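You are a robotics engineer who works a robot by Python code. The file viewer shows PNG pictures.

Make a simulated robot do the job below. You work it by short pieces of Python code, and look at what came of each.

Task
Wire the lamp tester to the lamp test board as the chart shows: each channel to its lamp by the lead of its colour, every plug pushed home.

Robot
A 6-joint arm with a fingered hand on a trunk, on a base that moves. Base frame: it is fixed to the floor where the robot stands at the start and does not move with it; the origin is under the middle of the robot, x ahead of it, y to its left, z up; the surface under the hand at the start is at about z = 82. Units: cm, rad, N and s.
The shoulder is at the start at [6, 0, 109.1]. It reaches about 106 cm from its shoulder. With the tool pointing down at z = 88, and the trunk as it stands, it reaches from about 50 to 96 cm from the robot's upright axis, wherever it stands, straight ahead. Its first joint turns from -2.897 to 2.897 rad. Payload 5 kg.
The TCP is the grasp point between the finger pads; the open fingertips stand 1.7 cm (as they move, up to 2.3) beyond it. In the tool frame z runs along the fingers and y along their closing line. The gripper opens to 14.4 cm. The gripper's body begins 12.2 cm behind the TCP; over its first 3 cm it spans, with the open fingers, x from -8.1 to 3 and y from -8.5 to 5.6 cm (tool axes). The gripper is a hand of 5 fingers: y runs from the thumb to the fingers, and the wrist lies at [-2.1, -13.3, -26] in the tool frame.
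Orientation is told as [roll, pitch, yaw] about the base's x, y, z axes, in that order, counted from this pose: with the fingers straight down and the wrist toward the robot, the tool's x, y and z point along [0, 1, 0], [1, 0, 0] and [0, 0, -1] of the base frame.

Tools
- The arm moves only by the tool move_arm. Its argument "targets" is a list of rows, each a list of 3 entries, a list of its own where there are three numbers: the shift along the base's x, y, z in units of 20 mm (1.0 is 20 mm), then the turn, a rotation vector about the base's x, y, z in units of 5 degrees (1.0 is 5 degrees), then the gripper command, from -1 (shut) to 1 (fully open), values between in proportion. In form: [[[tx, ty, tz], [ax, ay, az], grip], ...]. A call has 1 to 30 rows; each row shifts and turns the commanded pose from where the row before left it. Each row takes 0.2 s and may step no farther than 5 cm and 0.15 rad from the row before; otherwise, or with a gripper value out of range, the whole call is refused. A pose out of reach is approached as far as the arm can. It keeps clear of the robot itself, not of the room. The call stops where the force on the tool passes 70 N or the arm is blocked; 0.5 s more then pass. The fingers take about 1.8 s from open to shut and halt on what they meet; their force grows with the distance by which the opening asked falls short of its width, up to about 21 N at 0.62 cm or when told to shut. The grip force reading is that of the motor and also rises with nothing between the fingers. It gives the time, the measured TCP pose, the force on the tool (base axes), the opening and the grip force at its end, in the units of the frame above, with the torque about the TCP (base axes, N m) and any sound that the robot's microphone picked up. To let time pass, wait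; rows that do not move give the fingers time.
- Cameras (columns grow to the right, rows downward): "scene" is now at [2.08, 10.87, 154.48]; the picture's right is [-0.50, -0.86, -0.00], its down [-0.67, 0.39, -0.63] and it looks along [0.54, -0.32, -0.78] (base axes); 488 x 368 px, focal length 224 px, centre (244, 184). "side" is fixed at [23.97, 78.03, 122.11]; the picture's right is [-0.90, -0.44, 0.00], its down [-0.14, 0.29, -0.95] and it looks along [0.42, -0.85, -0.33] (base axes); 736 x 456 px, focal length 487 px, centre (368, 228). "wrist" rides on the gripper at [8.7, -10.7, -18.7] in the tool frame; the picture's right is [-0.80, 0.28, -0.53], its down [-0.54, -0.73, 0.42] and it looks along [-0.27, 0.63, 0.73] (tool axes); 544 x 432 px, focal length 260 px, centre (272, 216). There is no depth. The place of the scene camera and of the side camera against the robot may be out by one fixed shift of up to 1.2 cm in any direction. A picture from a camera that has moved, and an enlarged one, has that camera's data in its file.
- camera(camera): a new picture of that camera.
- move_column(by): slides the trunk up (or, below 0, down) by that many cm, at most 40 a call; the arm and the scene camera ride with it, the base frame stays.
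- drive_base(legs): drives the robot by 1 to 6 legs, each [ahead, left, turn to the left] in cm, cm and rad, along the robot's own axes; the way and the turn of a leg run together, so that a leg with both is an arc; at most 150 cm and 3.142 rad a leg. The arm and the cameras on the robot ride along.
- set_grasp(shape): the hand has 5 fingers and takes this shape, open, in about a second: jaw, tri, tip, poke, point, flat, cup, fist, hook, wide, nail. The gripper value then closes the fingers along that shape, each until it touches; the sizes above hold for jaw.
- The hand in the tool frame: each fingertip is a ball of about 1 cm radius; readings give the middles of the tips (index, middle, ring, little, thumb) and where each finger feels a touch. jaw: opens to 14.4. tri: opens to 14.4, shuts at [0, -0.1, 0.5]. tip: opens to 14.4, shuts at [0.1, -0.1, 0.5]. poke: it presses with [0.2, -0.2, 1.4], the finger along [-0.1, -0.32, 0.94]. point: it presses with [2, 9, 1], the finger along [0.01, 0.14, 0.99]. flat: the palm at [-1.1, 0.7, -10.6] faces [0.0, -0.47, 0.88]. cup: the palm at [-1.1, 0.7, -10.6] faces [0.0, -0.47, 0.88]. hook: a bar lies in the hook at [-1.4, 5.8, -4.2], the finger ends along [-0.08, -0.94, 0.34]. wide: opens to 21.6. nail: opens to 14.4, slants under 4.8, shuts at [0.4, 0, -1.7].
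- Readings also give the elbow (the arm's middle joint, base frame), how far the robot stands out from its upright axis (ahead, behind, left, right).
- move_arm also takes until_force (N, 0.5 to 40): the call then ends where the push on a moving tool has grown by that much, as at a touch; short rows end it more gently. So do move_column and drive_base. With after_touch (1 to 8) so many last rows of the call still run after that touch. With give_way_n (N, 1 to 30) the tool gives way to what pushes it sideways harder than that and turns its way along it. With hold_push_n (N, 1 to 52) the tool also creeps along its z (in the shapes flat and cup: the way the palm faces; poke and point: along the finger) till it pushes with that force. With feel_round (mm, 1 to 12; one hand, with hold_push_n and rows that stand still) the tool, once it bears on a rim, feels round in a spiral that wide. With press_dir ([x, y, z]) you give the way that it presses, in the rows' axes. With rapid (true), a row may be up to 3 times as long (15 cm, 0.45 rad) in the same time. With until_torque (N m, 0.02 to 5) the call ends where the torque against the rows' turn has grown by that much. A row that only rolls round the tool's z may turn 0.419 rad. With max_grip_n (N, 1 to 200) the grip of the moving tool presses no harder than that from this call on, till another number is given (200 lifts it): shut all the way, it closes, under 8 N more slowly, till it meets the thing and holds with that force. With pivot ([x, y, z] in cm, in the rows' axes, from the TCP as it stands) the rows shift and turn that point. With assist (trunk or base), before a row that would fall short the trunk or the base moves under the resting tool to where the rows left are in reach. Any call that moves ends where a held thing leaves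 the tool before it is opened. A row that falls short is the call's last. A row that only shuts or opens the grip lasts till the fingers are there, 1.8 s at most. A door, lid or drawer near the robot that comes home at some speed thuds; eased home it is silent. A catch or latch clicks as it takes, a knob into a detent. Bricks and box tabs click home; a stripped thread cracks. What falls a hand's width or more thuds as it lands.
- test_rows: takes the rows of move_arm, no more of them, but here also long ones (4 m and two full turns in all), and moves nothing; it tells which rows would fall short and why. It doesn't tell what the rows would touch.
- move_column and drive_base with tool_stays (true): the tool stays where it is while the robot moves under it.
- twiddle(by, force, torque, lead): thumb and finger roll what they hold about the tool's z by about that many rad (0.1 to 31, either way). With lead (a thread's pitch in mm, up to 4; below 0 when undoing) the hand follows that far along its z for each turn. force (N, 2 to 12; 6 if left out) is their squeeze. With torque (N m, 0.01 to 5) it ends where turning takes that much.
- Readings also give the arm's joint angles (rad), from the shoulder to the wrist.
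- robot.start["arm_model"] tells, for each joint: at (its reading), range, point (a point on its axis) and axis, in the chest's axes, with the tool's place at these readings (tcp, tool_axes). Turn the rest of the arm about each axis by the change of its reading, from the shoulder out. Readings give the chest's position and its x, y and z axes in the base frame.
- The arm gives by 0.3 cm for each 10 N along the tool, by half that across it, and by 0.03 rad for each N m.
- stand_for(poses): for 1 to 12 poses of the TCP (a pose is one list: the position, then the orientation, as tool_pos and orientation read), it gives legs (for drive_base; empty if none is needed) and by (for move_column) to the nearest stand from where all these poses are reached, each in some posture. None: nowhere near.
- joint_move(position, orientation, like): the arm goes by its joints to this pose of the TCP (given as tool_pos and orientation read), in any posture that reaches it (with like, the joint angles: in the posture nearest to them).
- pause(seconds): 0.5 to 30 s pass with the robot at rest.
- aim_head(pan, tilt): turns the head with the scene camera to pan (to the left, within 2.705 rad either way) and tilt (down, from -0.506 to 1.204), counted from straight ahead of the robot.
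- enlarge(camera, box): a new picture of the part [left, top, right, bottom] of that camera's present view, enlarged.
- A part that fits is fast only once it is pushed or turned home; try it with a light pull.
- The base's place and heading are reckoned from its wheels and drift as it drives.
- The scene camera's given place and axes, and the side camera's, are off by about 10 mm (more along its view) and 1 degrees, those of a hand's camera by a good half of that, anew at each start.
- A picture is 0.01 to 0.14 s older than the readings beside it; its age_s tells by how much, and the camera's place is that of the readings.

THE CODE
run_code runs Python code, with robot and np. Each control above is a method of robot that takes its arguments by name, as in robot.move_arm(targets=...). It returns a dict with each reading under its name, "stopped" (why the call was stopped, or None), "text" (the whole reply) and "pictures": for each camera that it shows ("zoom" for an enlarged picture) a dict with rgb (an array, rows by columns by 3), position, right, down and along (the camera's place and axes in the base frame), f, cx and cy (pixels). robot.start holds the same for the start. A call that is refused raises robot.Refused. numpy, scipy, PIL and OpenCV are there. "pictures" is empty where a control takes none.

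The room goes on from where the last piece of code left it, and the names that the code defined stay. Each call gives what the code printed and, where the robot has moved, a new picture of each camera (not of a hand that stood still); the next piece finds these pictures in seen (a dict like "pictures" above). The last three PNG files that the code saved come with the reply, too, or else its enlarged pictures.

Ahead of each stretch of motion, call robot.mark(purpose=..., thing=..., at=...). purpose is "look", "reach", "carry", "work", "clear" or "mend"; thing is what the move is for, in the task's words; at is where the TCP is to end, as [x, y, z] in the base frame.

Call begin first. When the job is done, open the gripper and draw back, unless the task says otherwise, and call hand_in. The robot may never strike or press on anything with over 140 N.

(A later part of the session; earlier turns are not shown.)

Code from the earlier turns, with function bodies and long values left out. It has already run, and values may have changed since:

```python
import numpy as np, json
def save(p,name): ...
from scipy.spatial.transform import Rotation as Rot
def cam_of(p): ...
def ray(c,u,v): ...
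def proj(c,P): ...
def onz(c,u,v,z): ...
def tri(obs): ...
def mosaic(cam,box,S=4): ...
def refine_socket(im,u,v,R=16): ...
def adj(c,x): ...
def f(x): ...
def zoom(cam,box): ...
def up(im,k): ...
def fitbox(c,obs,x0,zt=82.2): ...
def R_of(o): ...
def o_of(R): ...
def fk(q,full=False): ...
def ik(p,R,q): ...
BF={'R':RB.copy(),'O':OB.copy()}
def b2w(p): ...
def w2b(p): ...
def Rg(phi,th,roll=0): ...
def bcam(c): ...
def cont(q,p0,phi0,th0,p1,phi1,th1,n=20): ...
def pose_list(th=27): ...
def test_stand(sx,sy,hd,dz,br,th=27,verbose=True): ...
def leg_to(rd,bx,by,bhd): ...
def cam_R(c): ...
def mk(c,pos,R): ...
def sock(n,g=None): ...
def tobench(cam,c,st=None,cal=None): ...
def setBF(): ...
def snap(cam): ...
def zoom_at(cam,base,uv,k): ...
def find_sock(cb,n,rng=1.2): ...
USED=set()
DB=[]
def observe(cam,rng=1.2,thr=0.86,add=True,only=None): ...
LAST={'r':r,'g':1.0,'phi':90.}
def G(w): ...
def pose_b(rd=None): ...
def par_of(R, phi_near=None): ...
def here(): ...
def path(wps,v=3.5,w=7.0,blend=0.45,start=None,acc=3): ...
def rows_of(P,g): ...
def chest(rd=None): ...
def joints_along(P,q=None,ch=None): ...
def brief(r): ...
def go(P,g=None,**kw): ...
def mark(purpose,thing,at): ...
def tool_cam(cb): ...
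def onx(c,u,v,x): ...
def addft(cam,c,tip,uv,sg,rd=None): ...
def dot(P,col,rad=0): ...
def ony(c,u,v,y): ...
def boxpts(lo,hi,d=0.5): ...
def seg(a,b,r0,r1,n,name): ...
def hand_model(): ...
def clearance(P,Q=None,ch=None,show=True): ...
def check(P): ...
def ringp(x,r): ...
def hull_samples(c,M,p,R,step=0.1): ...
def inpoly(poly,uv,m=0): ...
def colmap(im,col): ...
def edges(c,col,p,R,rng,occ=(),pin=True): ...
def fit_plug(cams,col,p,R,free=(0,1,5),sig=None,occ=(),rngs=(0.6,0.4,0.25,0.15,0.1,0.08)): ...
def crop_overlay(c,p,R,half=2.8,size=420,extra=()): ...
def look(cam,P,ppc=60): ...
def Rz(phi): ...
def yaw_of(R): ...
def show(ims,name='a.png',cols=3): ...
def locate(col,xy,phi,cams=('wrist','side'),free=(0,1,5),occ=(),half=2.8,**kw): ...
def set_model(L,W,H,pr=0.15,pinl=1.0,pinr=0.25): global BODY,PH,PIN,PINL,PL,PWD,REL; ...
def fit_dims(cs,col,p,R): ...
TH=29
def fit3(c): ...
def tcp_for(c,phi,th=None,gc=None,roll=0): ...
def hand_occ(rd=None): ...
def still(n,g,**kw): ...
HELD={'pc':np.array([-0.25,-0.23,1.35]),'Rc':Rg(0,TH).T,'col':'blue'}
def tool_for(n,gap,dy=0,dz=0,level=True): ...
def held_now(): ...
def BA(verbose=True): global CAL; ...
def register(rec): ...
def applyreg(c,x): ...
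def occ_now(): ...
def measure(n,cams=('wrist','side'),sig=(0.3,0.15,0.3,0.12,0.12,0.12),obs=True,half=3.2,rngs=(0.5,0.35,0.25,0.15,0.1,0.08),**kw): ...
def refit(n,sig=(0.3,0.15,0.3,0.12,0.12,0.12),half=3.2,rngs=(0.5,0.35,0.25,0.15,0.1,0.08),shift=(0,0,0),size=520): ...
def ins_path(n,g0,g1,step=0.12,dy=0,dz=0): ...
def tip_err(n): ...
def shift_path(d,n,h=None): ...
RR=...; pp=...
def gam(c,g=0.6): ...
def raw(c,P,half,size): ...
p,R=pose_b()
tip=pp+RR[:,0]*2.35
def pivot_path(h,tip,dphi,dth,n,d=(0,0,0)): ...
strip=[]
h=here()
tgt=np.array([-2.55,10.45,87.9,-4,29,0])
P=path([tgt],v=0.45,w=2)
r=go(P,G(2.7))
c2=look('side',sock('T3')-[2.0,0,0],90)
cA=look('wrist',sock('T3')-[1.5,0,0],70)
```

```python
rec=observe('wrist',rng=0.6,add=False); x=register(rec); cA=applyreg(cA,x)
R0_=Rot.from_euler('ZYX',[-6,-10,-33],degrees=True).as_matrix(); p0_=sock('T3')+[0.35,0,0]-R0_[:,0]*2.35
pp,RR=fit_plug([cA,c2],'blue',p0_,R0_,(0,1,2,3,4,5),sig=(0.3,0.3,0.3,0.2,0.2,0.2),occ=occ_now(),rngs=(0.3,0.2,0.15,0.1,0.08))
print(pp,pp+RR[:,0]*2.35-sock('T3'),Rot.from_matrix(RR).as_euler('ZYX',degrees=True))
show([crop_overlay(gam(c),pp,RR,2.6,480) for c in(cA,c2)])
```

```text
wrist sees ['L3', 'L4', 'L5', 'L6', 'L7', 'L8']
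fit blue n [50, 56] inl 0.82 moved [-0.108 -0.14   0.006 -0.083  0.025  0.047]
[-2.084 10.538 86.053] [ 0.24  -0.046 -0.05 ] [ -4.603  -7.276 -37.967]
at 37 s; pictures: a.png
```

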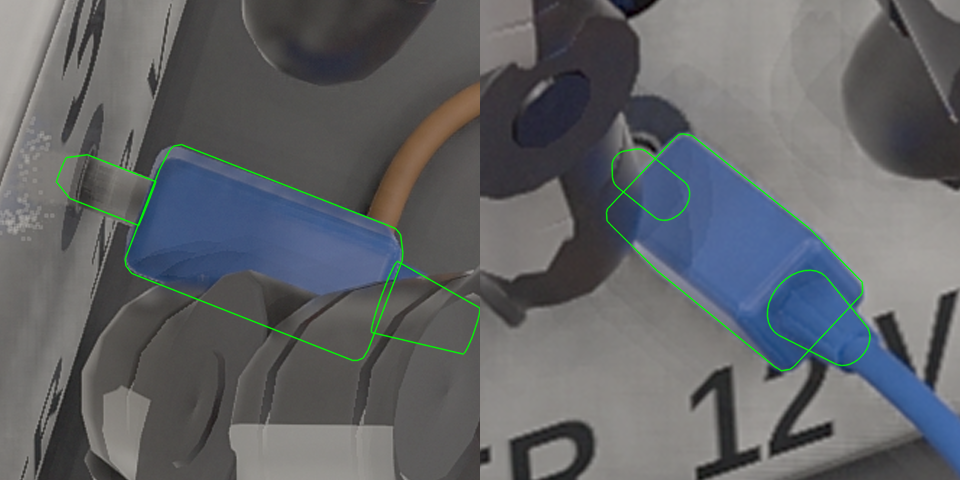

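```python
gc=np.array([0.05,-0.03,0.6]); c=pp-RR[:,0]*0.15
t=np.r_[tcp_for(c,-4.6,36,gc),-4.6,36,0]; print(t)
mark('mend','blue lead plug',t)
r=go(path([t],v=0.5,w=2.5))
e=t-here(); print('err',e)
r=still(1,-1,max_grip_n=15); print(r['fingertips'],r.get('touch'))
p,R=pose_b(); HELD['pc']=R.T@(pp-p); HELD['Rc']=R.T@RR
measure('T3',sig=(0.2,0.2,0.2,0.3,0.12,0.12),rngs=(0.3,0.2,0.15,0.1,0.08),half=2.8,size=480)
```

```text
[-2.626 10.552 86.49  -4.6   36.     0.   ]
t 38.7 stopped: None | pose [-2.766 10.541 86.469 -4.532 36.039 -0.   ] | F [ 0.538 -0.023 -0.3  ] w 2.67 gf 0.0 | q [-0.052, 0.522, 0.0, 2.011, -1.707, 0.846, 2.958]
err [ 0.14   0.011  0.021 -0.068 -0.039  0.   ]
t 39.8 stopped: None | pose [-2.776 10.569 86.479 -4.532 36.039 -0.057] | F [-1.214  0.739 -0.7  ] w 1.33 gf 14.5 | q [-0.052, 0.522, 0.0, 2.011, -1.707, 0.846, 2.957]
[[0.24, 1.57, 0.45], [-1.23, -0.59, -7.11], [-3.47, -0.93, -8.13], [-5.18, -1.13, -9.26], [0.06, -1.45, 0.43]] [[-0.01, 0.81, 0.59], None, None, None, [0.1, -0.71, 0.23]]
wrist sees ['T1', 'T2', 'T4', 'T5', 'L3', 'L4', 'L5', 'L6', 'L7']
reg [-0.024 -0.172 -0.061 -0.002  0.002 -0.001]
fit blue n [38, 33] inl 0.77 moved [-0.028 -0.174 -0.152  0.019 -0.124  0.071]
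tip - socket [0.18  0.037 0.061] yaw,pitch(down),roll [  3.054 -10.403 -38.056] pc [0.278 0.207 0.75 ]
at 40 s; pictures: scene, wrist, side, a.png
```

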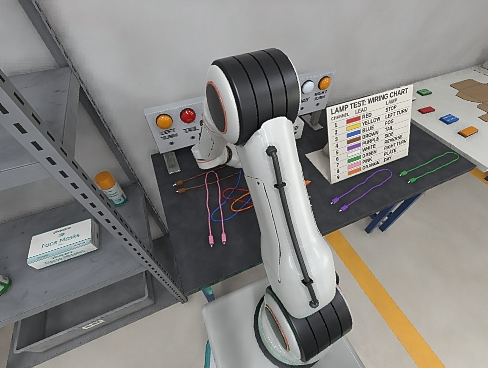

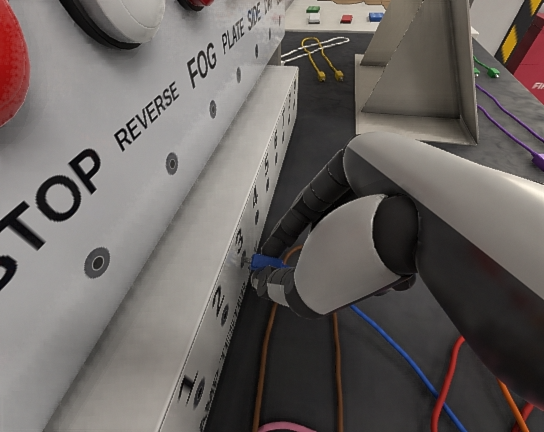

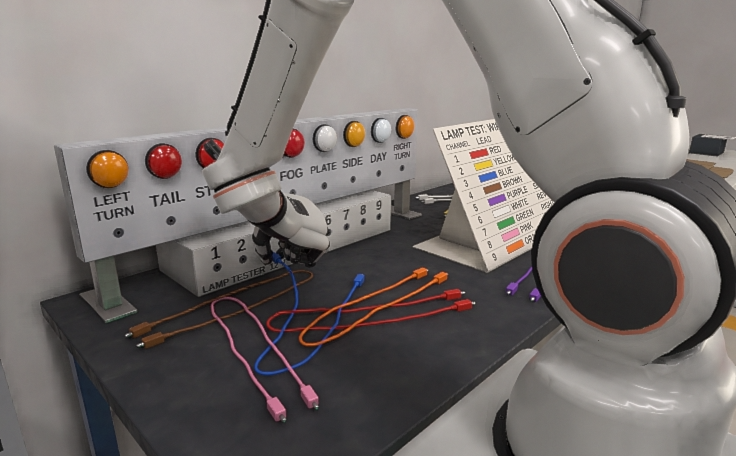

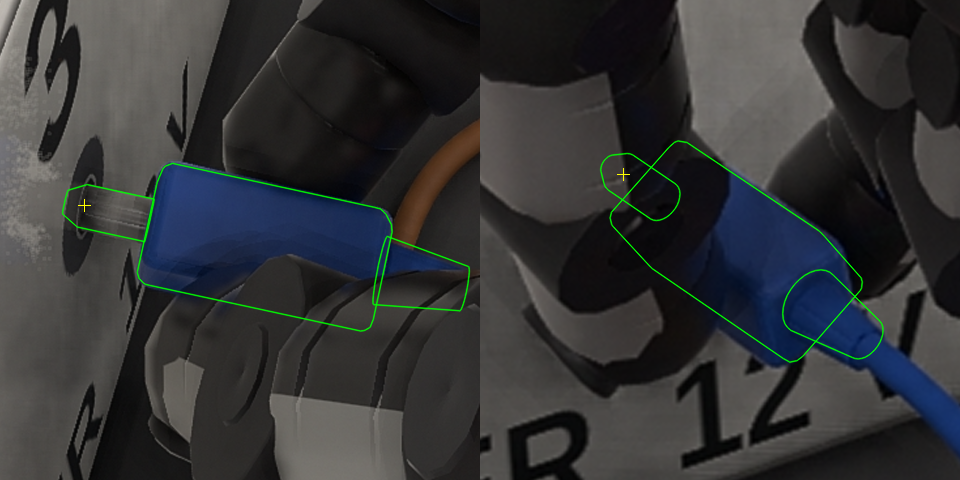

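```python
DB.append(LAST['rec'])
pp,RR=held_now(); tip=pp+RR[:,0]*2.35; h=here()
mark('work','blue lead plug into channel 3',h+[0.8,0,0.4,0,0,0])
r=go(pivot_path(h,tip,-2,-9.5,4,(0,-0.03,-0.05)))
strip=[]
def snapgap(n='T3'):
    c=look('wrist',sock(n)-[1.0,0,0],70); return raw(c,sock(n)-[1.3,0,0],2.2,300)
strip.append(snapgap())
for k in range(7):
    if r['stopped'] or r['gripper_width']<0.8: break
    r=go(shift_path([0.22,0,0],1)); print('   tips',r['fingertips'][0],r['fingertips'][4],[l for l in r['text'].split('\n') if 'sound' in l or 'heard' in l])
    strip.append(snapgap())
    if (BF['R'].T@np.array(r['contact_force']))[0]<-19: break
show(strip,cols=4)
```

```text
t 41.1 stopped: None | pose [-2.617 10.689 87.089 -6.652 26.127 -0.057] | F [0.278 0.416 0.8  ] w 1.22 gf 15.4 | q [-0.052, 0.541, 0.0, 1.871, -1.393, 0.935, 2.525]
t 41.5 stopped: None | pose [-2.516 10.523 87.039 -6.709 26.127 -0.057] | F [-3.998  0.82   0.   ] w 1.22 gf 15.4 | q [-0.052, 0.545, 0.0, 1.864, -1.389, 0.937, 2.52]
   tips [0.09, 1.51, 0.46] [-0.11, -1.53, 0.27] []
t 42.1 stopped: None | pose [-2.399 10.49  86.859 -6.709 26.127 -0.057] | F [-5.046  1.088  0.4  ] w 1.21 gf 14.7 | q [-0.051, 0.548, 0.0, 1.859, -1.389, 0.937, 2.519]
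   tips [0.09, 1.51, 0.46] [-0.11, -1.53, 0.27] []
t 42.6 stopped: None | pose [-2.315 10.615 86.969 -6.709 26.07  -0.172] | F [-7.67   1.013  1.3  ] w 1.22 gf 14.7 | q [-0.051, 0.55, 0.0, 1.854, -1.386, 0.941, 2.512]
   tips [0.09, 1.51, 0.46] [-0.11, -1.53, 0.27] []
t 43.1 stopped: None | pose [-2.204 10.569 87.009 -6.652 25.898 -0.057] | F [-10.493   1.505   1.4  ] w 1.22 gf 15.0 | q [-0.051, 0.553, 0.0, 1.848, -1.382, 0.942, 2.506]
   tips [0.09, 1.51, 0.46] [-0.24, -1.4, 0.3] []
t 43.6 stopped: None | pose [-2.02  10.56  86.879 -6.767 26.07  -0.115] | F [-12.319   0.969   2.3  ] w 1.23 gf 14.8 | q [-0.051, 0.557, 0.0, 1.841, -1.379, 0.944, 2.501]
   tips [0.09, 1.51, 0.46] [-0.24, -1.4, 0.3] []
t 44.2 stopped: None | pose [-1.915 10.501 86.949 -6.881 25.955 -0.172] | F [-14.652   2.48    2.1  ] w 1.24 gf 14.6 | q [-0.051, 0.56, 0.0, 1.836, -1.377, 0.948, 2.496]
   tips [0.11, 1.36, 0.53] [-0.27, -1.37, 0.32] []
t 44.7 stopped: None | pose [-1.516 10.663 87.049 -6.881 26.07   0.057] | F [-12.765   3.144   3.8  ] w 1.31 gf 14.5 | q [-0.051, 0.567, 0.0, 1.824, -1.372, 0.949, 2.489]
   tips [0.11, 1.36, 0.53] [-0.29, -1.42, 0.37] ['heard: snap']
at 45 s; pictures: scene, wrist, side, a.png
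```

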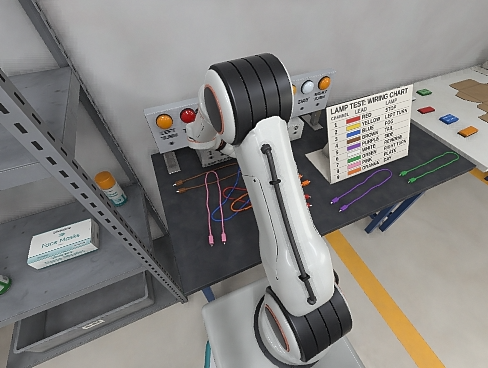

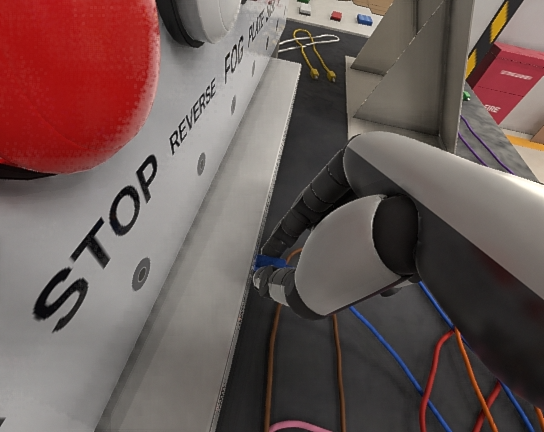

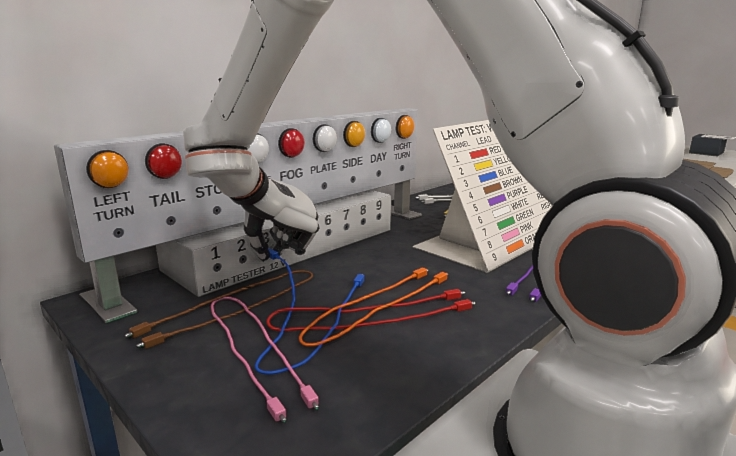

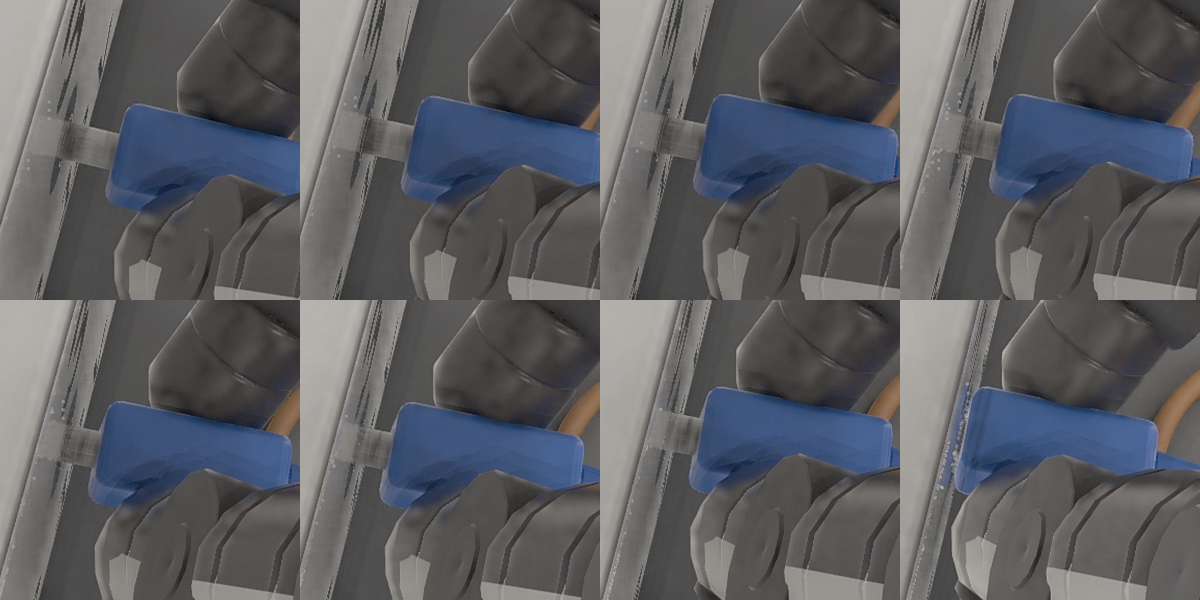

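```python
mark('work','blue lead plug in channel 3',here()-[0.7,0,0,0,0,0])
r=go(shift_path([-0.9,0,0],3)); print(r['text'].split('\n')[-1])
c=look('wrist',sock('T3')-[1.0,0,0],70); c2=look('side',sock('T3')-[2,0,0],80)
Rh=Rot.from_euler('x',-35,degrees=True).as_matrix()
show([crop_overlay(gam(c_),sock('T3')-[1.36,0,0],Rh,2.6,420) for c_ in(c,c2)])
```

```text
t 45.6 stopped: None | pose [-1.8   10.658 86.969 -6.48  26.471 -0.057] | F [1.068 2.389 1.1  ] w 1.31 gf 15.5 | q [-0.051, 0.555, 0.0, 1.845, -1.388, 0.937, 2.513]
head pan, tilt: [-0.4, 0.899]
at 46 s; pictures: scene, wrist, side, a.png
```

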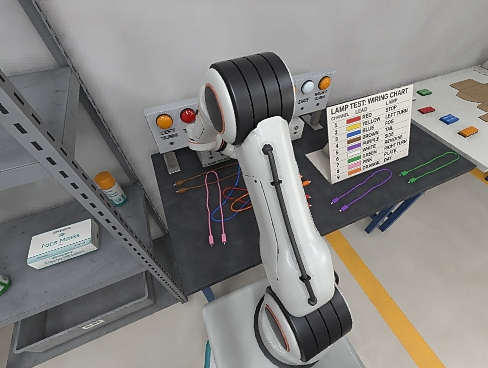

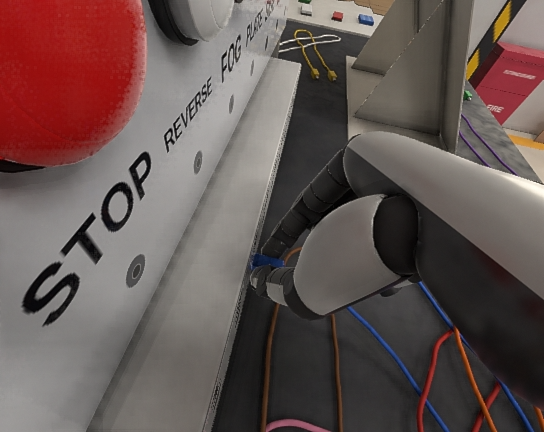

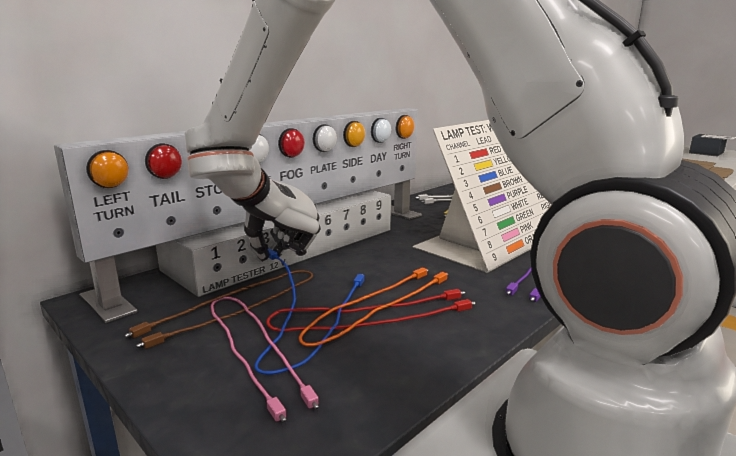

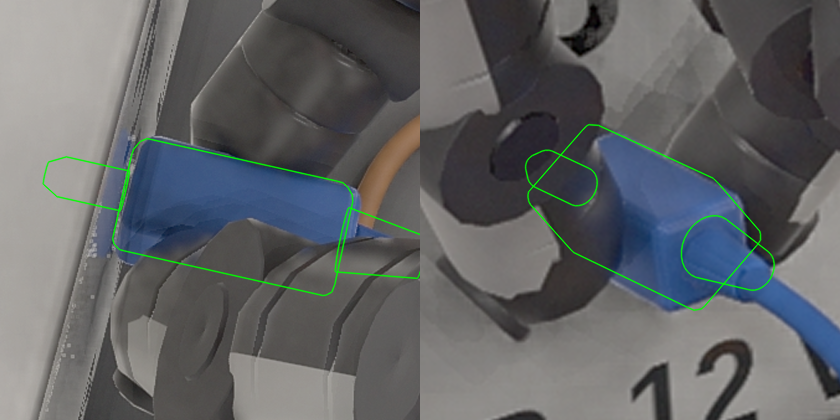

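```python
r=go(shift_path([-0.25,0,0],1))
Fb=BF['R'].T@np.array(r['contact_force'])
USED.add('T3')
mark('clear','blue lead plug',here())
r=still(1,G(2.6))
h=here()
P=path([(h[0]-2,h[1],h[2]+4,-8,TH),(-19,-5,95,-70,TH)],v=3,w=7); Q=check(P)
mark('reach','orange lead plug',P[-1])
r=go(P); r=robot.set_grasp(shape='nail'); LAST['r']=r; LAST['g']=1
pO,phO,ims=locate('orange',(-21.8,-9.5),-94,cams=('wrist','side'))
pO2,phO2,ims2=locate('orange',(-25.7,-10.7),-89,cams=('wrist','side'))
c2=look('side',sock('T3')-[2,0,0],80)
show(ims+ims2+[crop_overlay(gam(c2),sock('T3')-[1.36,0,0],Rh,2.6,420)])
```

```text
t 46.1 stopped: None | pose [-1.839 10.708 87.149 -6.48  26.471 -0.057] | F [ 4.572  0.865 -0.8  ] w 1.3 gf 14.7 | q [-0.052, 0.55, 0.0, 1.854, -1.391, 0.935, 2.52]
t 48.5 stopped: None | pose [-1.808 10.709 87.169 -6.48  26.471 -0.057] | F [1.509 0.531 0.   ] w 2.85 gf 0.1 | q [-0.052, 0.553, 0.0, 1.848, -1.389, 0.937, 2.515]
rows 13 ik err 0.0 min|q6| 0.94 max dq 0.08 q end [ 0.175  0.499  0.     1.715 -1.213  1.699  2.569]
clear: [(0.3, 'thumbtip', 'tester', 0), (0.8, 'indextip', 'tester', 0), (1.0, 'thumb', 'tester', 0), (2.4, 'camera', 'lamps', 0), (2.9, 'index', 'tester', 0), (3.5, 'camera', 'board', 0), (3.8, 'indextip', 'table', 0), (3.8, 'thumbtip', 'table', 0), (3.9, 'curled', 'tester', 0)]
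t 51.5 stopped: None | pose [-19.359  -5.215  94.899 -70.365  29.049   0.115] | F [ 0.503 -1.731  0.   ] w 2.86 gf 0.0 | q [0.178, 0.492, 0.0, 1.728, -1.21, 1.693, 2.578]
fit orange n [84, 66] inl 0.87 moved [-0.023  0.03   0.027]
  -> [-21.769  -9.479  82.6  ] -92.5
fit orange n [85, 63] inl 0.9 moved [-0.093 -0.078  0.023]
  -> [-25.779 -10.609  82.6  ] -87.7
at 52 s; pictures: scene, wrist, side, a.png
```

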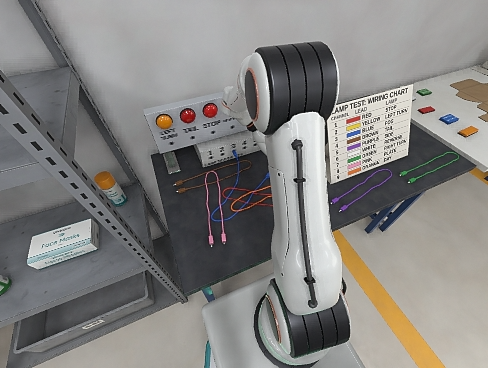

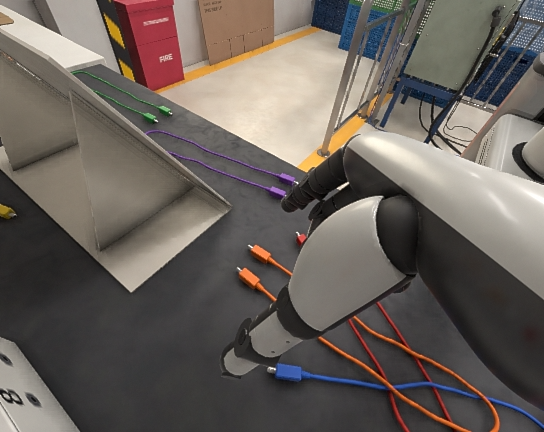

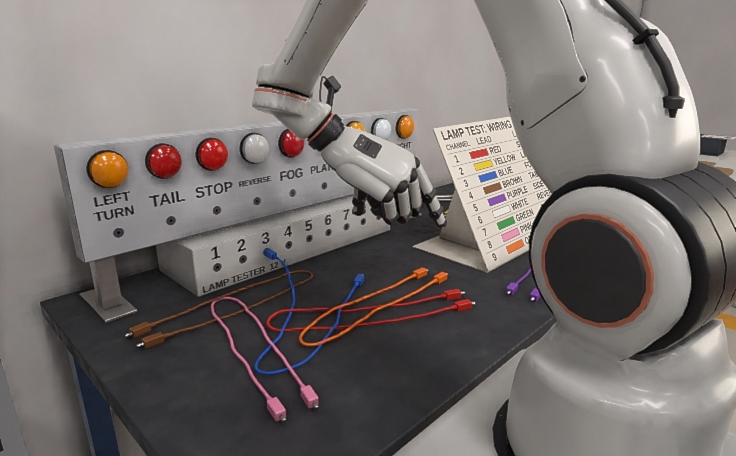

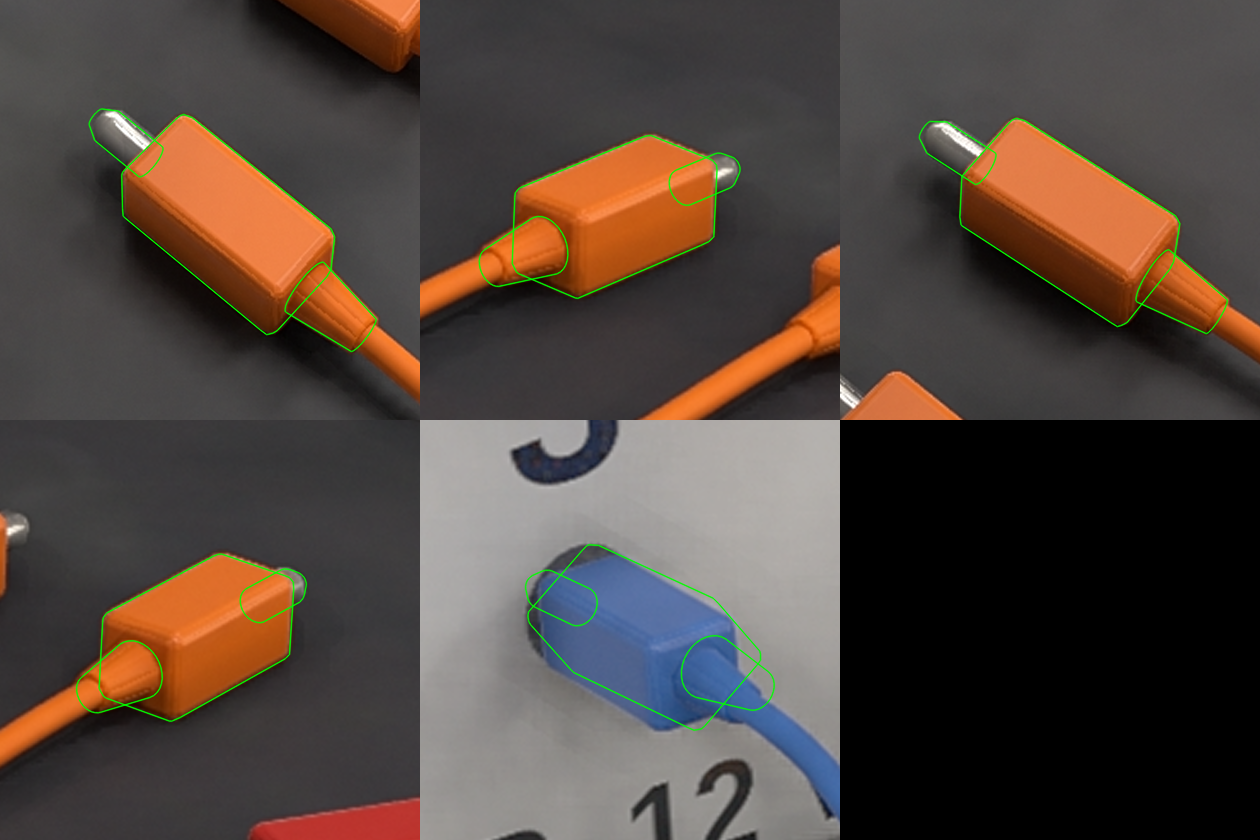

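```python
GN=np.array([0.3,0.05,-1.6])
c=pO+Rz(phO)@[-0.2,0.15,0]
t0=tcp_for([c[0],c[1],88],phO,TH,GN); t1=tcp_for([c[0],c[1],83.75],phO,TH,GN)
P=path([(*t0,phO,TH),(*t1,phO,TH)],v=1.3,w=4); Q=check(P)
mark('reach','orange lead plug',t1-[0,0,0.5])
r=go(P,G(2.4)); print(r['fingertips'])
e=np.r_[t1,phO,TH,0]-here(); print(e)
r=go(shift_path([e[0],e[1],-1.3],9),until_force=3); print(r['fingertips'],r.get('touch'))
p,R=pose_b(); print('tips',(np.array(r['fingertips'])@R.T+p)[[0,4]])
c1=look('wrist',pO,55); c2=look('side',pO,55)
show([raw(c_,pO,4.5,560) for c_ in(c1,c2)])
```

```text
rows 13 ik err 0.01 min|q6| 1.69 max dq 0.04 q end [ 0.308  0.844  0.     1.495 -1.088  1.719  2.795]
clear: [(-1.2, 'thumbtip', 'table', 13), (-1.1, 'indextip', 'table', 13), (1.3, 'thumb', 'table', 13), (1.9, 'curled', 'table', 13), (3.3, 'index', 'table', 13)]
t 55.3 stopped: None | pose [-21.687  -9.659  82.319 -92.205  28.934  -0.   ] | F [ 0.538 -0.023  3.2  ] w 2.42 gf 0.1 | q [0.307, 0.838, 0.0, 1.501, -1.089, 1.717, 2.794]
[[0.39, 2.2, -1.62], [-1.2, -0.52, -6.77], [-3.55, -0.98, -7.82], [-5.18, -1.24, -8.71], [0.34, -2.33, -1.74]]
[ 0.105 -0.142 -0.114 -0.246  0.066  0.   ]
t 56.4 stopped: stopped in row 3: the force on the tool changed by as much as was asked; the commanded pose now lies on the row's line, as far along as the tool got | pose [-21.643  -9.633  82.299 -92.205  28.82   -0.057] | F [0.938 0.648 2.   ] w 2.41 gf 0.0 | q [0.307, 0.84, 0.0, 1.499, -1.087, 1.719, 2.791]
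[[0.31, 2.31, -1.6], [-1.2, -0.52, -6.77], [-3.55, -0.98, -7.82], [-5.18, -1.24, -8.71], [0.34, -2.33, -1.74]] [[0.18, 3.86, -1.15], None, None, None, None]
tips [[-23.931  -9.044  83.853]
 [-19.293  -9.182  83.985]]
at 56 s; pictures: scene, wrist, side, a.png
```

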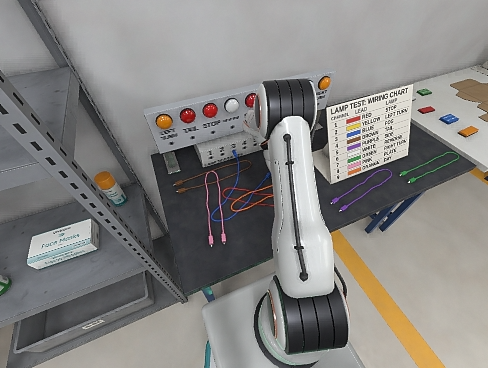

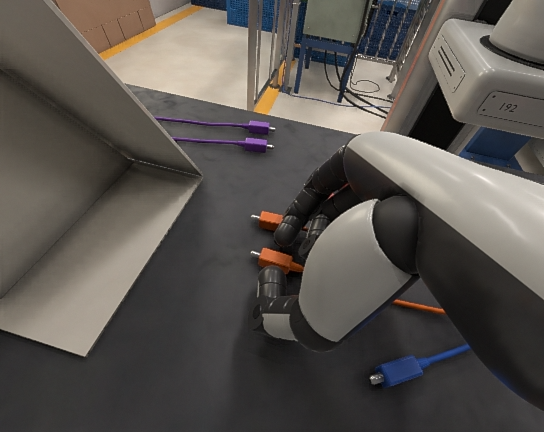

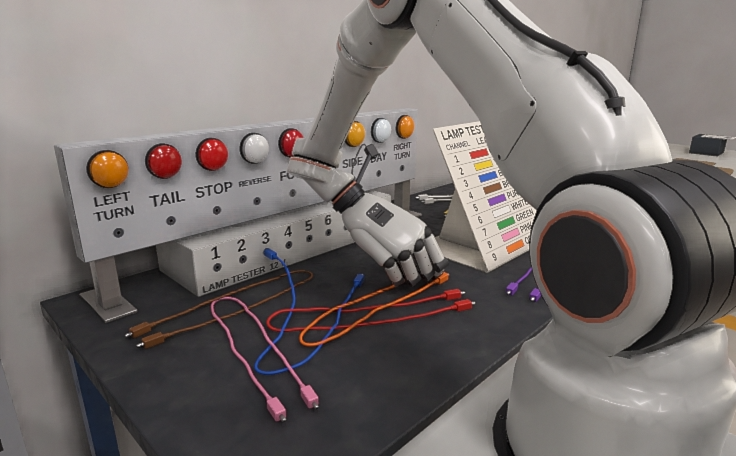

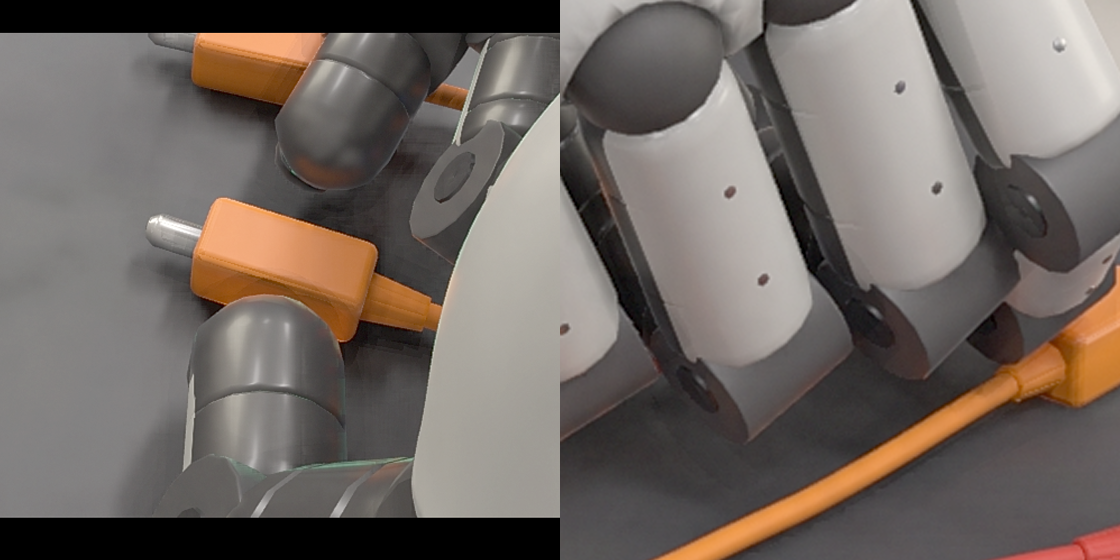

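```python
mark('reach','orange lead plug',here()+[0,0.5,-0.6,0,0,0])
r=go(shift_path([-0.05,0.55,0.1],3),G(1.3)); print(r['fingertips'],r.get('touch'))
r=go(shift_path([0,0,-1.2],9),until_force=3.5); print(r['fingertips'],r.get('touch'))
p,R=pose_b(); print('tips',(np.array(r['fingertips'])@R.T+p)[[0,4]])
c1=look('wrist',pO,55); c2=look('side',pO,55)
show([raw(c_,pO,4.0,480) for c_ in(c1,c2)])
```

```text
t 57.4 stopped: None | pose [-21.593  -9.233  82.429 -92.091  28.934   0.115] | F [0.283 0.1   0.5  ] w 1.39 gf 0.0 | q [0.3, 0.831, 0.0, 1.513, -1.082, 1.714, 2.801]
[[0.48, 1.41, -1.7], [-1.24, -0.44, -6.85], [-3.49, -1.03, -7.97], [-5.09, -1.15, -8.9], [0.37, -1.74, -1.91]] None
t 59.4 stopped: stopped in row 7: the force on the tool changed by as much as was asked; the commanded pose now lies on the row's line, as far along as the tool got | pose [-21.687  -9.118  81.759 -92.205  28.82    0.   ] | F [-0.36   0.722  0.5  ] w 1.14 gf 0.1 | q [0.298, 0.843, 0.0, 1.51, -1.079, 1.707, 2.808]
[[0.41, 1.69, -1.6], [-1.2, -0.45, -6.68], [-3.47, -1.06, -7.83], [-5.17, -1.27, -8.78], [0.27, -1.83, -1.8]] None
tips [[-23.36   -8.641  83.358]
 [-19.834  -8.557  83.466]]
at 59 s; pictures: scene, wrist, side, a.png
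```

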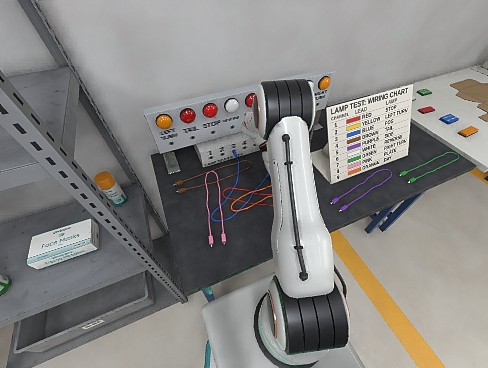

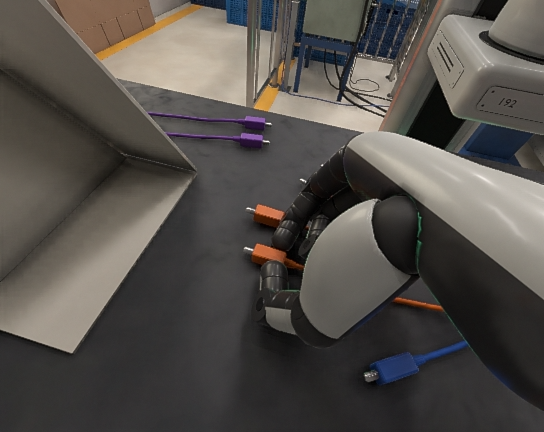

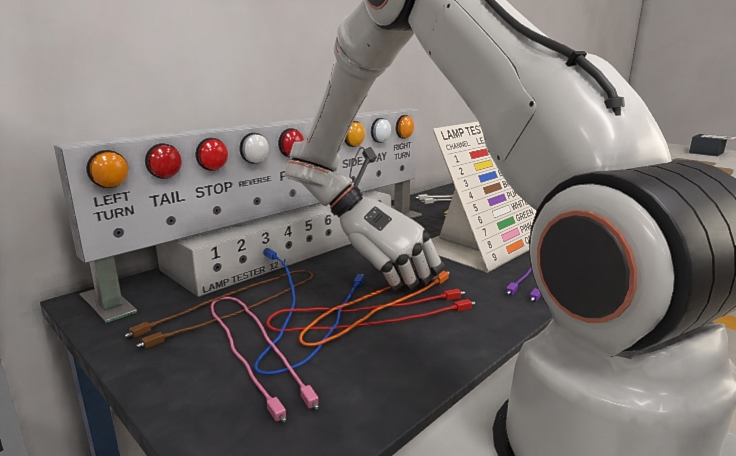

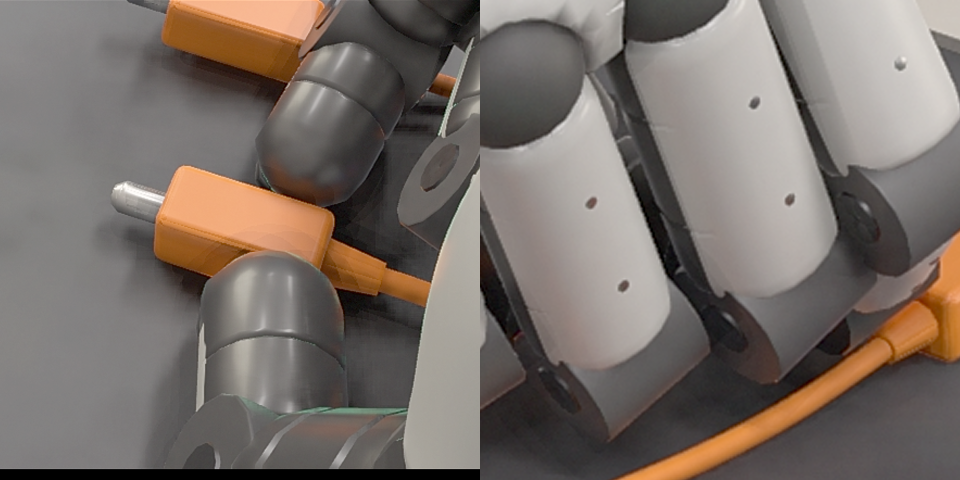

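```python
r=still(3,-1,hold_push_n=4,press_dir=[0,0,-1],max_grip_n=12); print(r['fingertips'],r.get('touch'))
p,R=pose_b(); print('tips',(np.array(r['fingertips'])@R.T+p)[[0,4]]); print('touch',[R@np.array(t)+p for t in r.get('touch') or [] if t])
c1=look('wrist',pO,65); 
pp,RR=fit_plug([c1],'orange',pO,Rz(phO),(0,1,3,5),sig=(0.3,0.3,0.15,0.15)); print(pp,Rot.from_matrix(RR).as_euler('ZYX',degrees=True))
show([raw(c1,pO,3.0,480),crop_overlay(c1,pp,RR,3,480)])
```

```text
t 61.1 stopped: None | pose [-21.5    -9.137  81.579 -92.091  28.934  -0.   ] | F [-0.04  -1.392  5.4  ] w 0.87 gf 11.7 | q [0.298, 0.846, 0.0, 1.508, -1.077, 1.703, 2.812]
[[0.4, 1.41, -1.62], [-1.11, -0.4, -8.19], [-3.52, -0.78, -9.13], [-5.23, -0.75, -10.02], [0.29, -1.49, -1.78]] [[0.15, 0.7, -1.39], None, None, None, [0.28, -0.59, -1.67]]
tips [[-22.893  -8.652  83.19 ]
 [-19.989  -8.584  83.277]]
touch [array([-22.18 ,  -8.57 ,  82.868]), array([-20.89 ,  -8.596,  83.176])]
fit orange n [68] inl 0.86 moved [ 0.091 -0.04   0.069  0.043]
[-21.813  -9.568  82.6  ] [-89.994  -0.085   3.969]
at 61 s; pictures: scene, wrist, side, a.png
```

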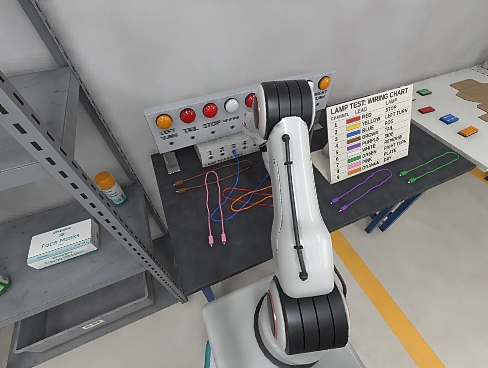

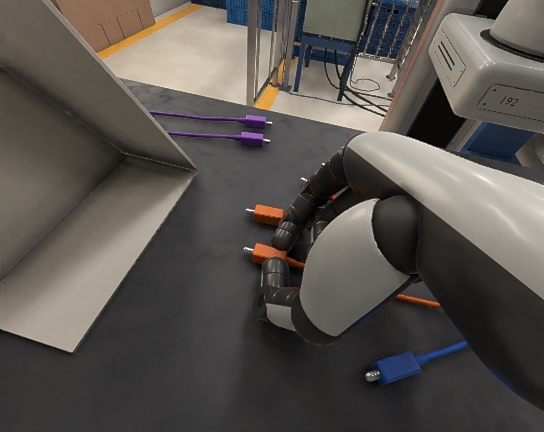

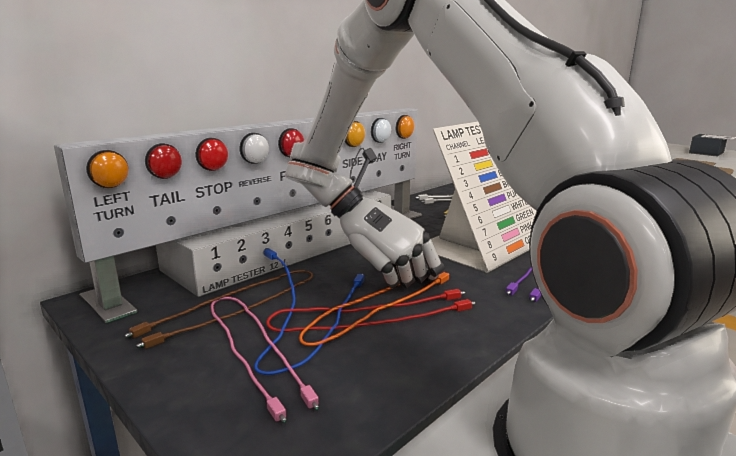

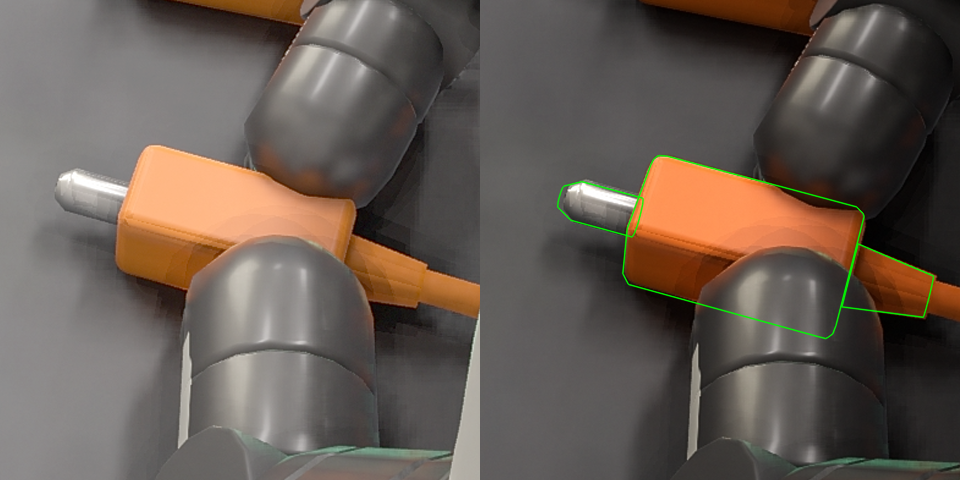

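```python
p,R=pose_b(); HELD={'pc':R.T@(pp-p),'Rc':R.T@RR,'col':'orange'}; print(HELD['pc'])
def hand_model(nail=True):
    H=[]
    H+=seg((-2.1,-13.3,-26),(-2.1,-7,-17.6),3.8,3.6,5,'flange')
    for x0,x1 in((-0.6,0.9),(-2.1,-1.3),(-3,-3.6),(-4.2,-6.1)): H+=seg((x0,-5,-15.5),(x1,3.4,-10.5),2.3,2.0,5,'palm')
    if nail:
        H+=seg((0.9,-3.5,-13),(0.4,-5.3,-7),2.3,1.7,4,'thumb')+seg((0.4,-5.3,-7),(0.3,-4.7,-2.6),1.5,1.3,3,'thumb')+seg((0.3,-4.7,-2.6),(0.3,-1.8,-1.7),1.25,1.1,4,'thumbtip')
        H+=seg((1,4,-9.5),(0.6,6.5,-4.9),1.2,1.1,4,'index')+seg((0.6,6.5,-4.9),(0.4,4.3,-2.7),1.1,1.0,3,'index')+seg((0.4,4.3,-2.7),(0.4,1.6,-1.6),1.0,0.95,4,'indextip')
    else:
        H+=seg((0.9,-3.5,-13),(0.6,-5,-7),2.3,1.7,4,'thumb')+seg((0.6,-5,-7),(0.2,-4,-2.6),1.5,1.3,3,'thumb')+seg((0.2,-4,-2.6),(0.1,-1.8,0.4),1.2,1.1,4,'thumbtip')
        H+=seg((1,4,-9.5),(0.6,5.2,-4.5),1.2,1.1,4,'index')+seg((0.6,5.2,-4.5),(0.1,1.6,0.5),1.1,0.95,6,'indextip')
    for x,z in((-1.2,-4.8),(-3.6,-5.8),(-5.9,-7.0)): H+=seg((x,3.5,-10),(x,2.6,z),1.2,1.1,4,'curled')+seg((x,2.6,z),(x,-0.8,z-0.5),1.1,1.0,3,'curled')
    H+=seg((8.7,-10.7,-18.7),(1,-7,-17.5),2.2,1.2,3,'camera')
    return H
HM=hand_model(True); NAIL=True
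def occ_now():
    rd=LAST['r']; p,R=pose_b(); ft=np.array(rd['fingertips'])+[0,0.2,0]; th=ft[4]; ix=ft[0]
    if NAIL: O=seg(th+[0,0.1,0],th+[0,-3,-0.9],1.12,1.35,5,'')+seg(th+[0,-3,-0.9],(0.4,-5,-7),1.35,1.6,6,'')+seg((0.4,-5,-7),(0.9,-3.5,-13),1.9,2.3,6,'')+seg(ix+[0,-0.15,0.1],ix+[0,2.6,-1.1],0.92,1.0,4,'')
    else: O=seg(th+[0,0.1,0.25],th+[0.1,-1.5,-2.2],1.15,1.4,5,'')+seg(th+[0.1,-1.5,-2.2],(0.6,-4.5,-7),1.4,1.6,6,'')+seg((0.6,-4.5,-7),(0.9,-3.5,-13),1.9,2.3,6,'')+seg(ix+[0,-0.15,0.25],ix+[0.2,1.8,-2.2],0.9,1.0,4,'')
    return [(R@c+p,r_) for c,r_,_ in O]
T=tool_for('T9',1.3); print(T); h=here()
P=path([h+[0,0,3,0,0,0],(-13,-10,87,-45,TH),(-6.5,-15,86.5,-5,TH),T],v=2.2,w=6.5); Q=check(P)
clearance([tool_for('T9',-1.4)],joints_along([tool_for('T9',-1.4)],Q[-1])[0]); clearance([T],Q[-1:])
show([np.zeros((8,8,3),np.uint8)])
```

```text
[ 0.881  0.297 -0.68 ]
[ -4.083 -20.481  85.38   -2.097  28.849   0.   ]
rows 19 ik err 0.01 min|q6| 0.4 max dq 0.12 q end [ 0.547  0.673  0.     1.712 -1.606  0.403  2.503]
clear: [(0.1, 'thumbtip', 'table', 0), (0.2, 'indextip', 'table', 0), (0.7, 'thumb', 'table', 0), (1.1, 'index', 'table', 0), (1.8, 'curled', 'table', 0), (3.2, 'palm', 'chart', 19), (3.5, 'thumbtip', 'tester', 19), (3.6, 'indextip', 'tester', 19), (3.6, 'thumb', 'tester', 19)]
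clear: [(0.8, 'thumbtip', 'tester', 0), (0.9, 'indextip', 'tester', 0), (0.9, 'thumb', 'tester', 0), (1.5, 'index', 'tester', 0), (2.5, 'camera', 'lamps', 0), (3.7, 'curled', 'tester', 0), (3.9, 'thumbtip', 'table', 0), (4.0, 'palm', 'chart', 0)]
clear: [(3.2, 'palm', 'chart', 0), (3.5, 'thumbtip', 'tester', 0), (3.6, 'indextip', 'tester', 0), (3.6, 'thumb', 'tester', 0), (3.9, 'curled', 'chart', 0), (3.9, 'thumbtip', 'table', 0)]
at 61 s; pictures: a.png
```

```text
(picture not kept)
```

```python
mark('carry','orange lead plug to channel 9',T)
r=go(P,-1,max_grip_n=15); print(r['fingertips'],r.get('touch'))
if not r['stopped']: measure('T9')
```

```text
t 65.7 stopped: None | pose [ -4.362 -20.495  85.219  -2.412  28.934   0.057] | F [-0.344 -0.227 -0.3  ] w 0.8 gf 15.3 | q [0.548, 0.672, 0.0, 1.721, -1.627, 0.407, 2.529]
[[0.49, 1.41, -1.52], [-1.11, -0.4, -8.19], [-3.57, -0.66, -9.31], [-5.23, -0.75, -10.02], [0.29, -1.49, -1.78]] [[0.3, 0.7, -1.44], None, None, None, [0.16, -0.63, -1.55]]
wrist sees ['T7', 'T8', 'T9', 'L7', 'L8', 'L9']
reg [-0.039 -0.1   -0.015 -0.     0.001 -0.   ]
fit orange n [69, 17] inl 0.92 moved [-0.101  0.215 -0.071 -0.134  0.015 -0.021]
tip - socket [-1.683  0.141 -0.248] yaw,pitch(down),roll [-1.511  0.759 -3.638] pc [ 0.759  0.081 -0.683]
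at 66 s; pictures: scene, wrist, side, a.png
```

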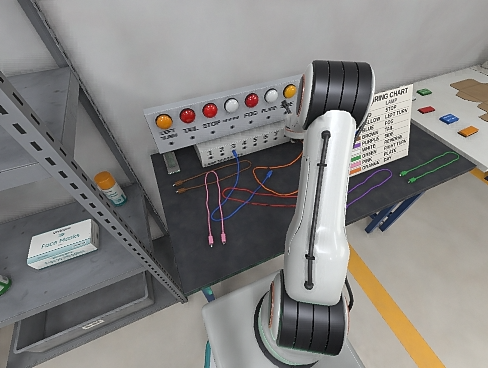

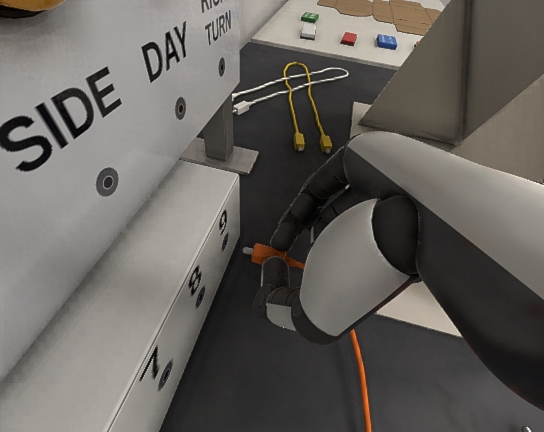

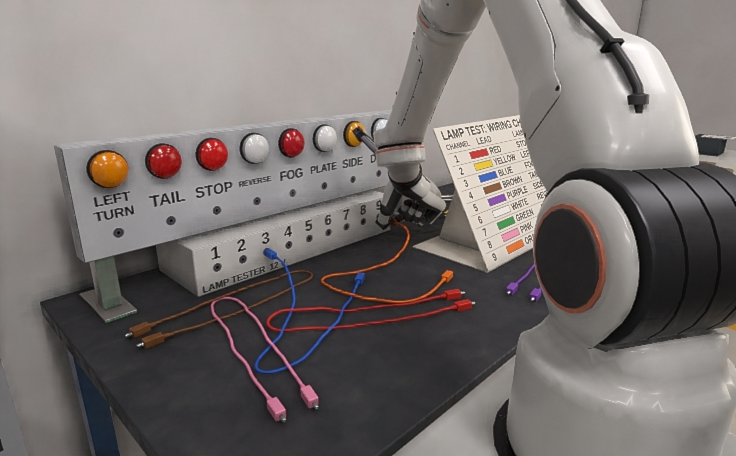

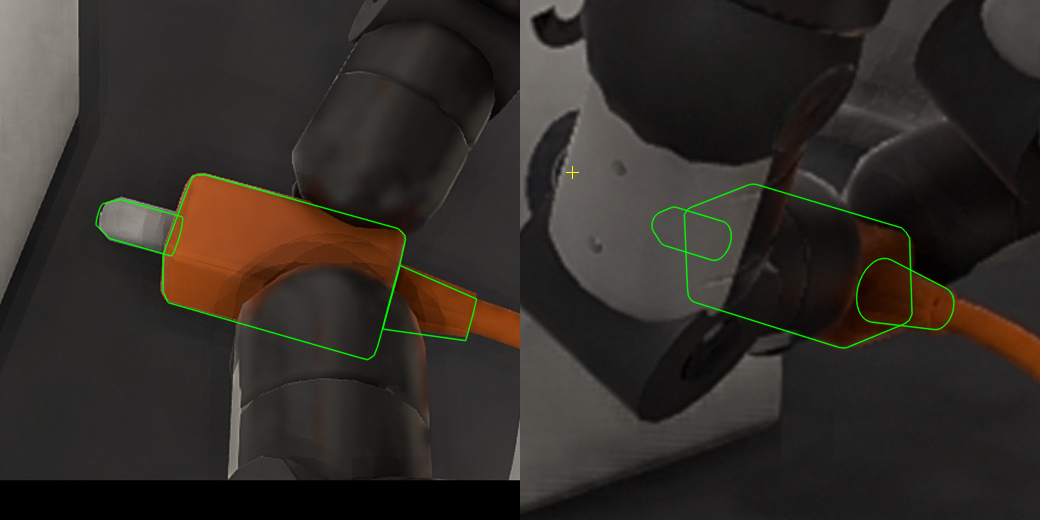

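```python
DB.append(LAST['rec'])
def heard(r): return [l for l in r['text'].split('\n') if 'heard' in l]
P=ins_path('T9',0.4,-0.5,step=0.15)
mark('work','orange lead plug into channel 9',tool_for('T9',-1))
r=go(P,until_force=4); print(tip_err('T9'),r['fingertips'][0],r['fingertips'][4],r.get('touch'))
keep=dict(HELD); measure('T9',rngs=(0.2,0.15,0.1,0.08,0.08),sig=(0.15,0.08,0.1,0.08,0.08,0.08),half=2.8,size=480)
```

```text
t 68.4 stopped: stopped in row 10: the force on the tool changed by as much as was asked; the commanded pose now lies on the row's line, as far along as the tool got | pose [ -2.345 -20.835  85.369  -1.037  29.565  -0.115] | F [-1.775  0.224 -0.4  ] w 0.81 gf 14.9 | q [0.545, 0.703, 0.0, 1.662, -1.592, 0.389, 2.485]
[ 0.327 -0.132 -0.068] [0.49, 1.41, -1.52] [0.29, -1.49, -1.78] [[0.29, 0.71, -1.39], None, None, None, [0.18, -0.63, -1.56]]
wrist sees ['T7', 'T8', 'L7', 'L8', 'L9']
reg [ 0.024 -0.146 -0.069 -0.001  0.001 -0.   ]
fit orange n [60, 16] inl 0.9 moved [-0.071  0.054  0.03  -0.     0.046  0.009]
tip - socket [ 0.253 -0.063 -0.15 ] yaw,pitch(down),roll [ 0.195  2.771 -3.833] pc [ 0.709  0.027 -0.742]
at 68 s; pictures: scene, wrist, side, a.png
```

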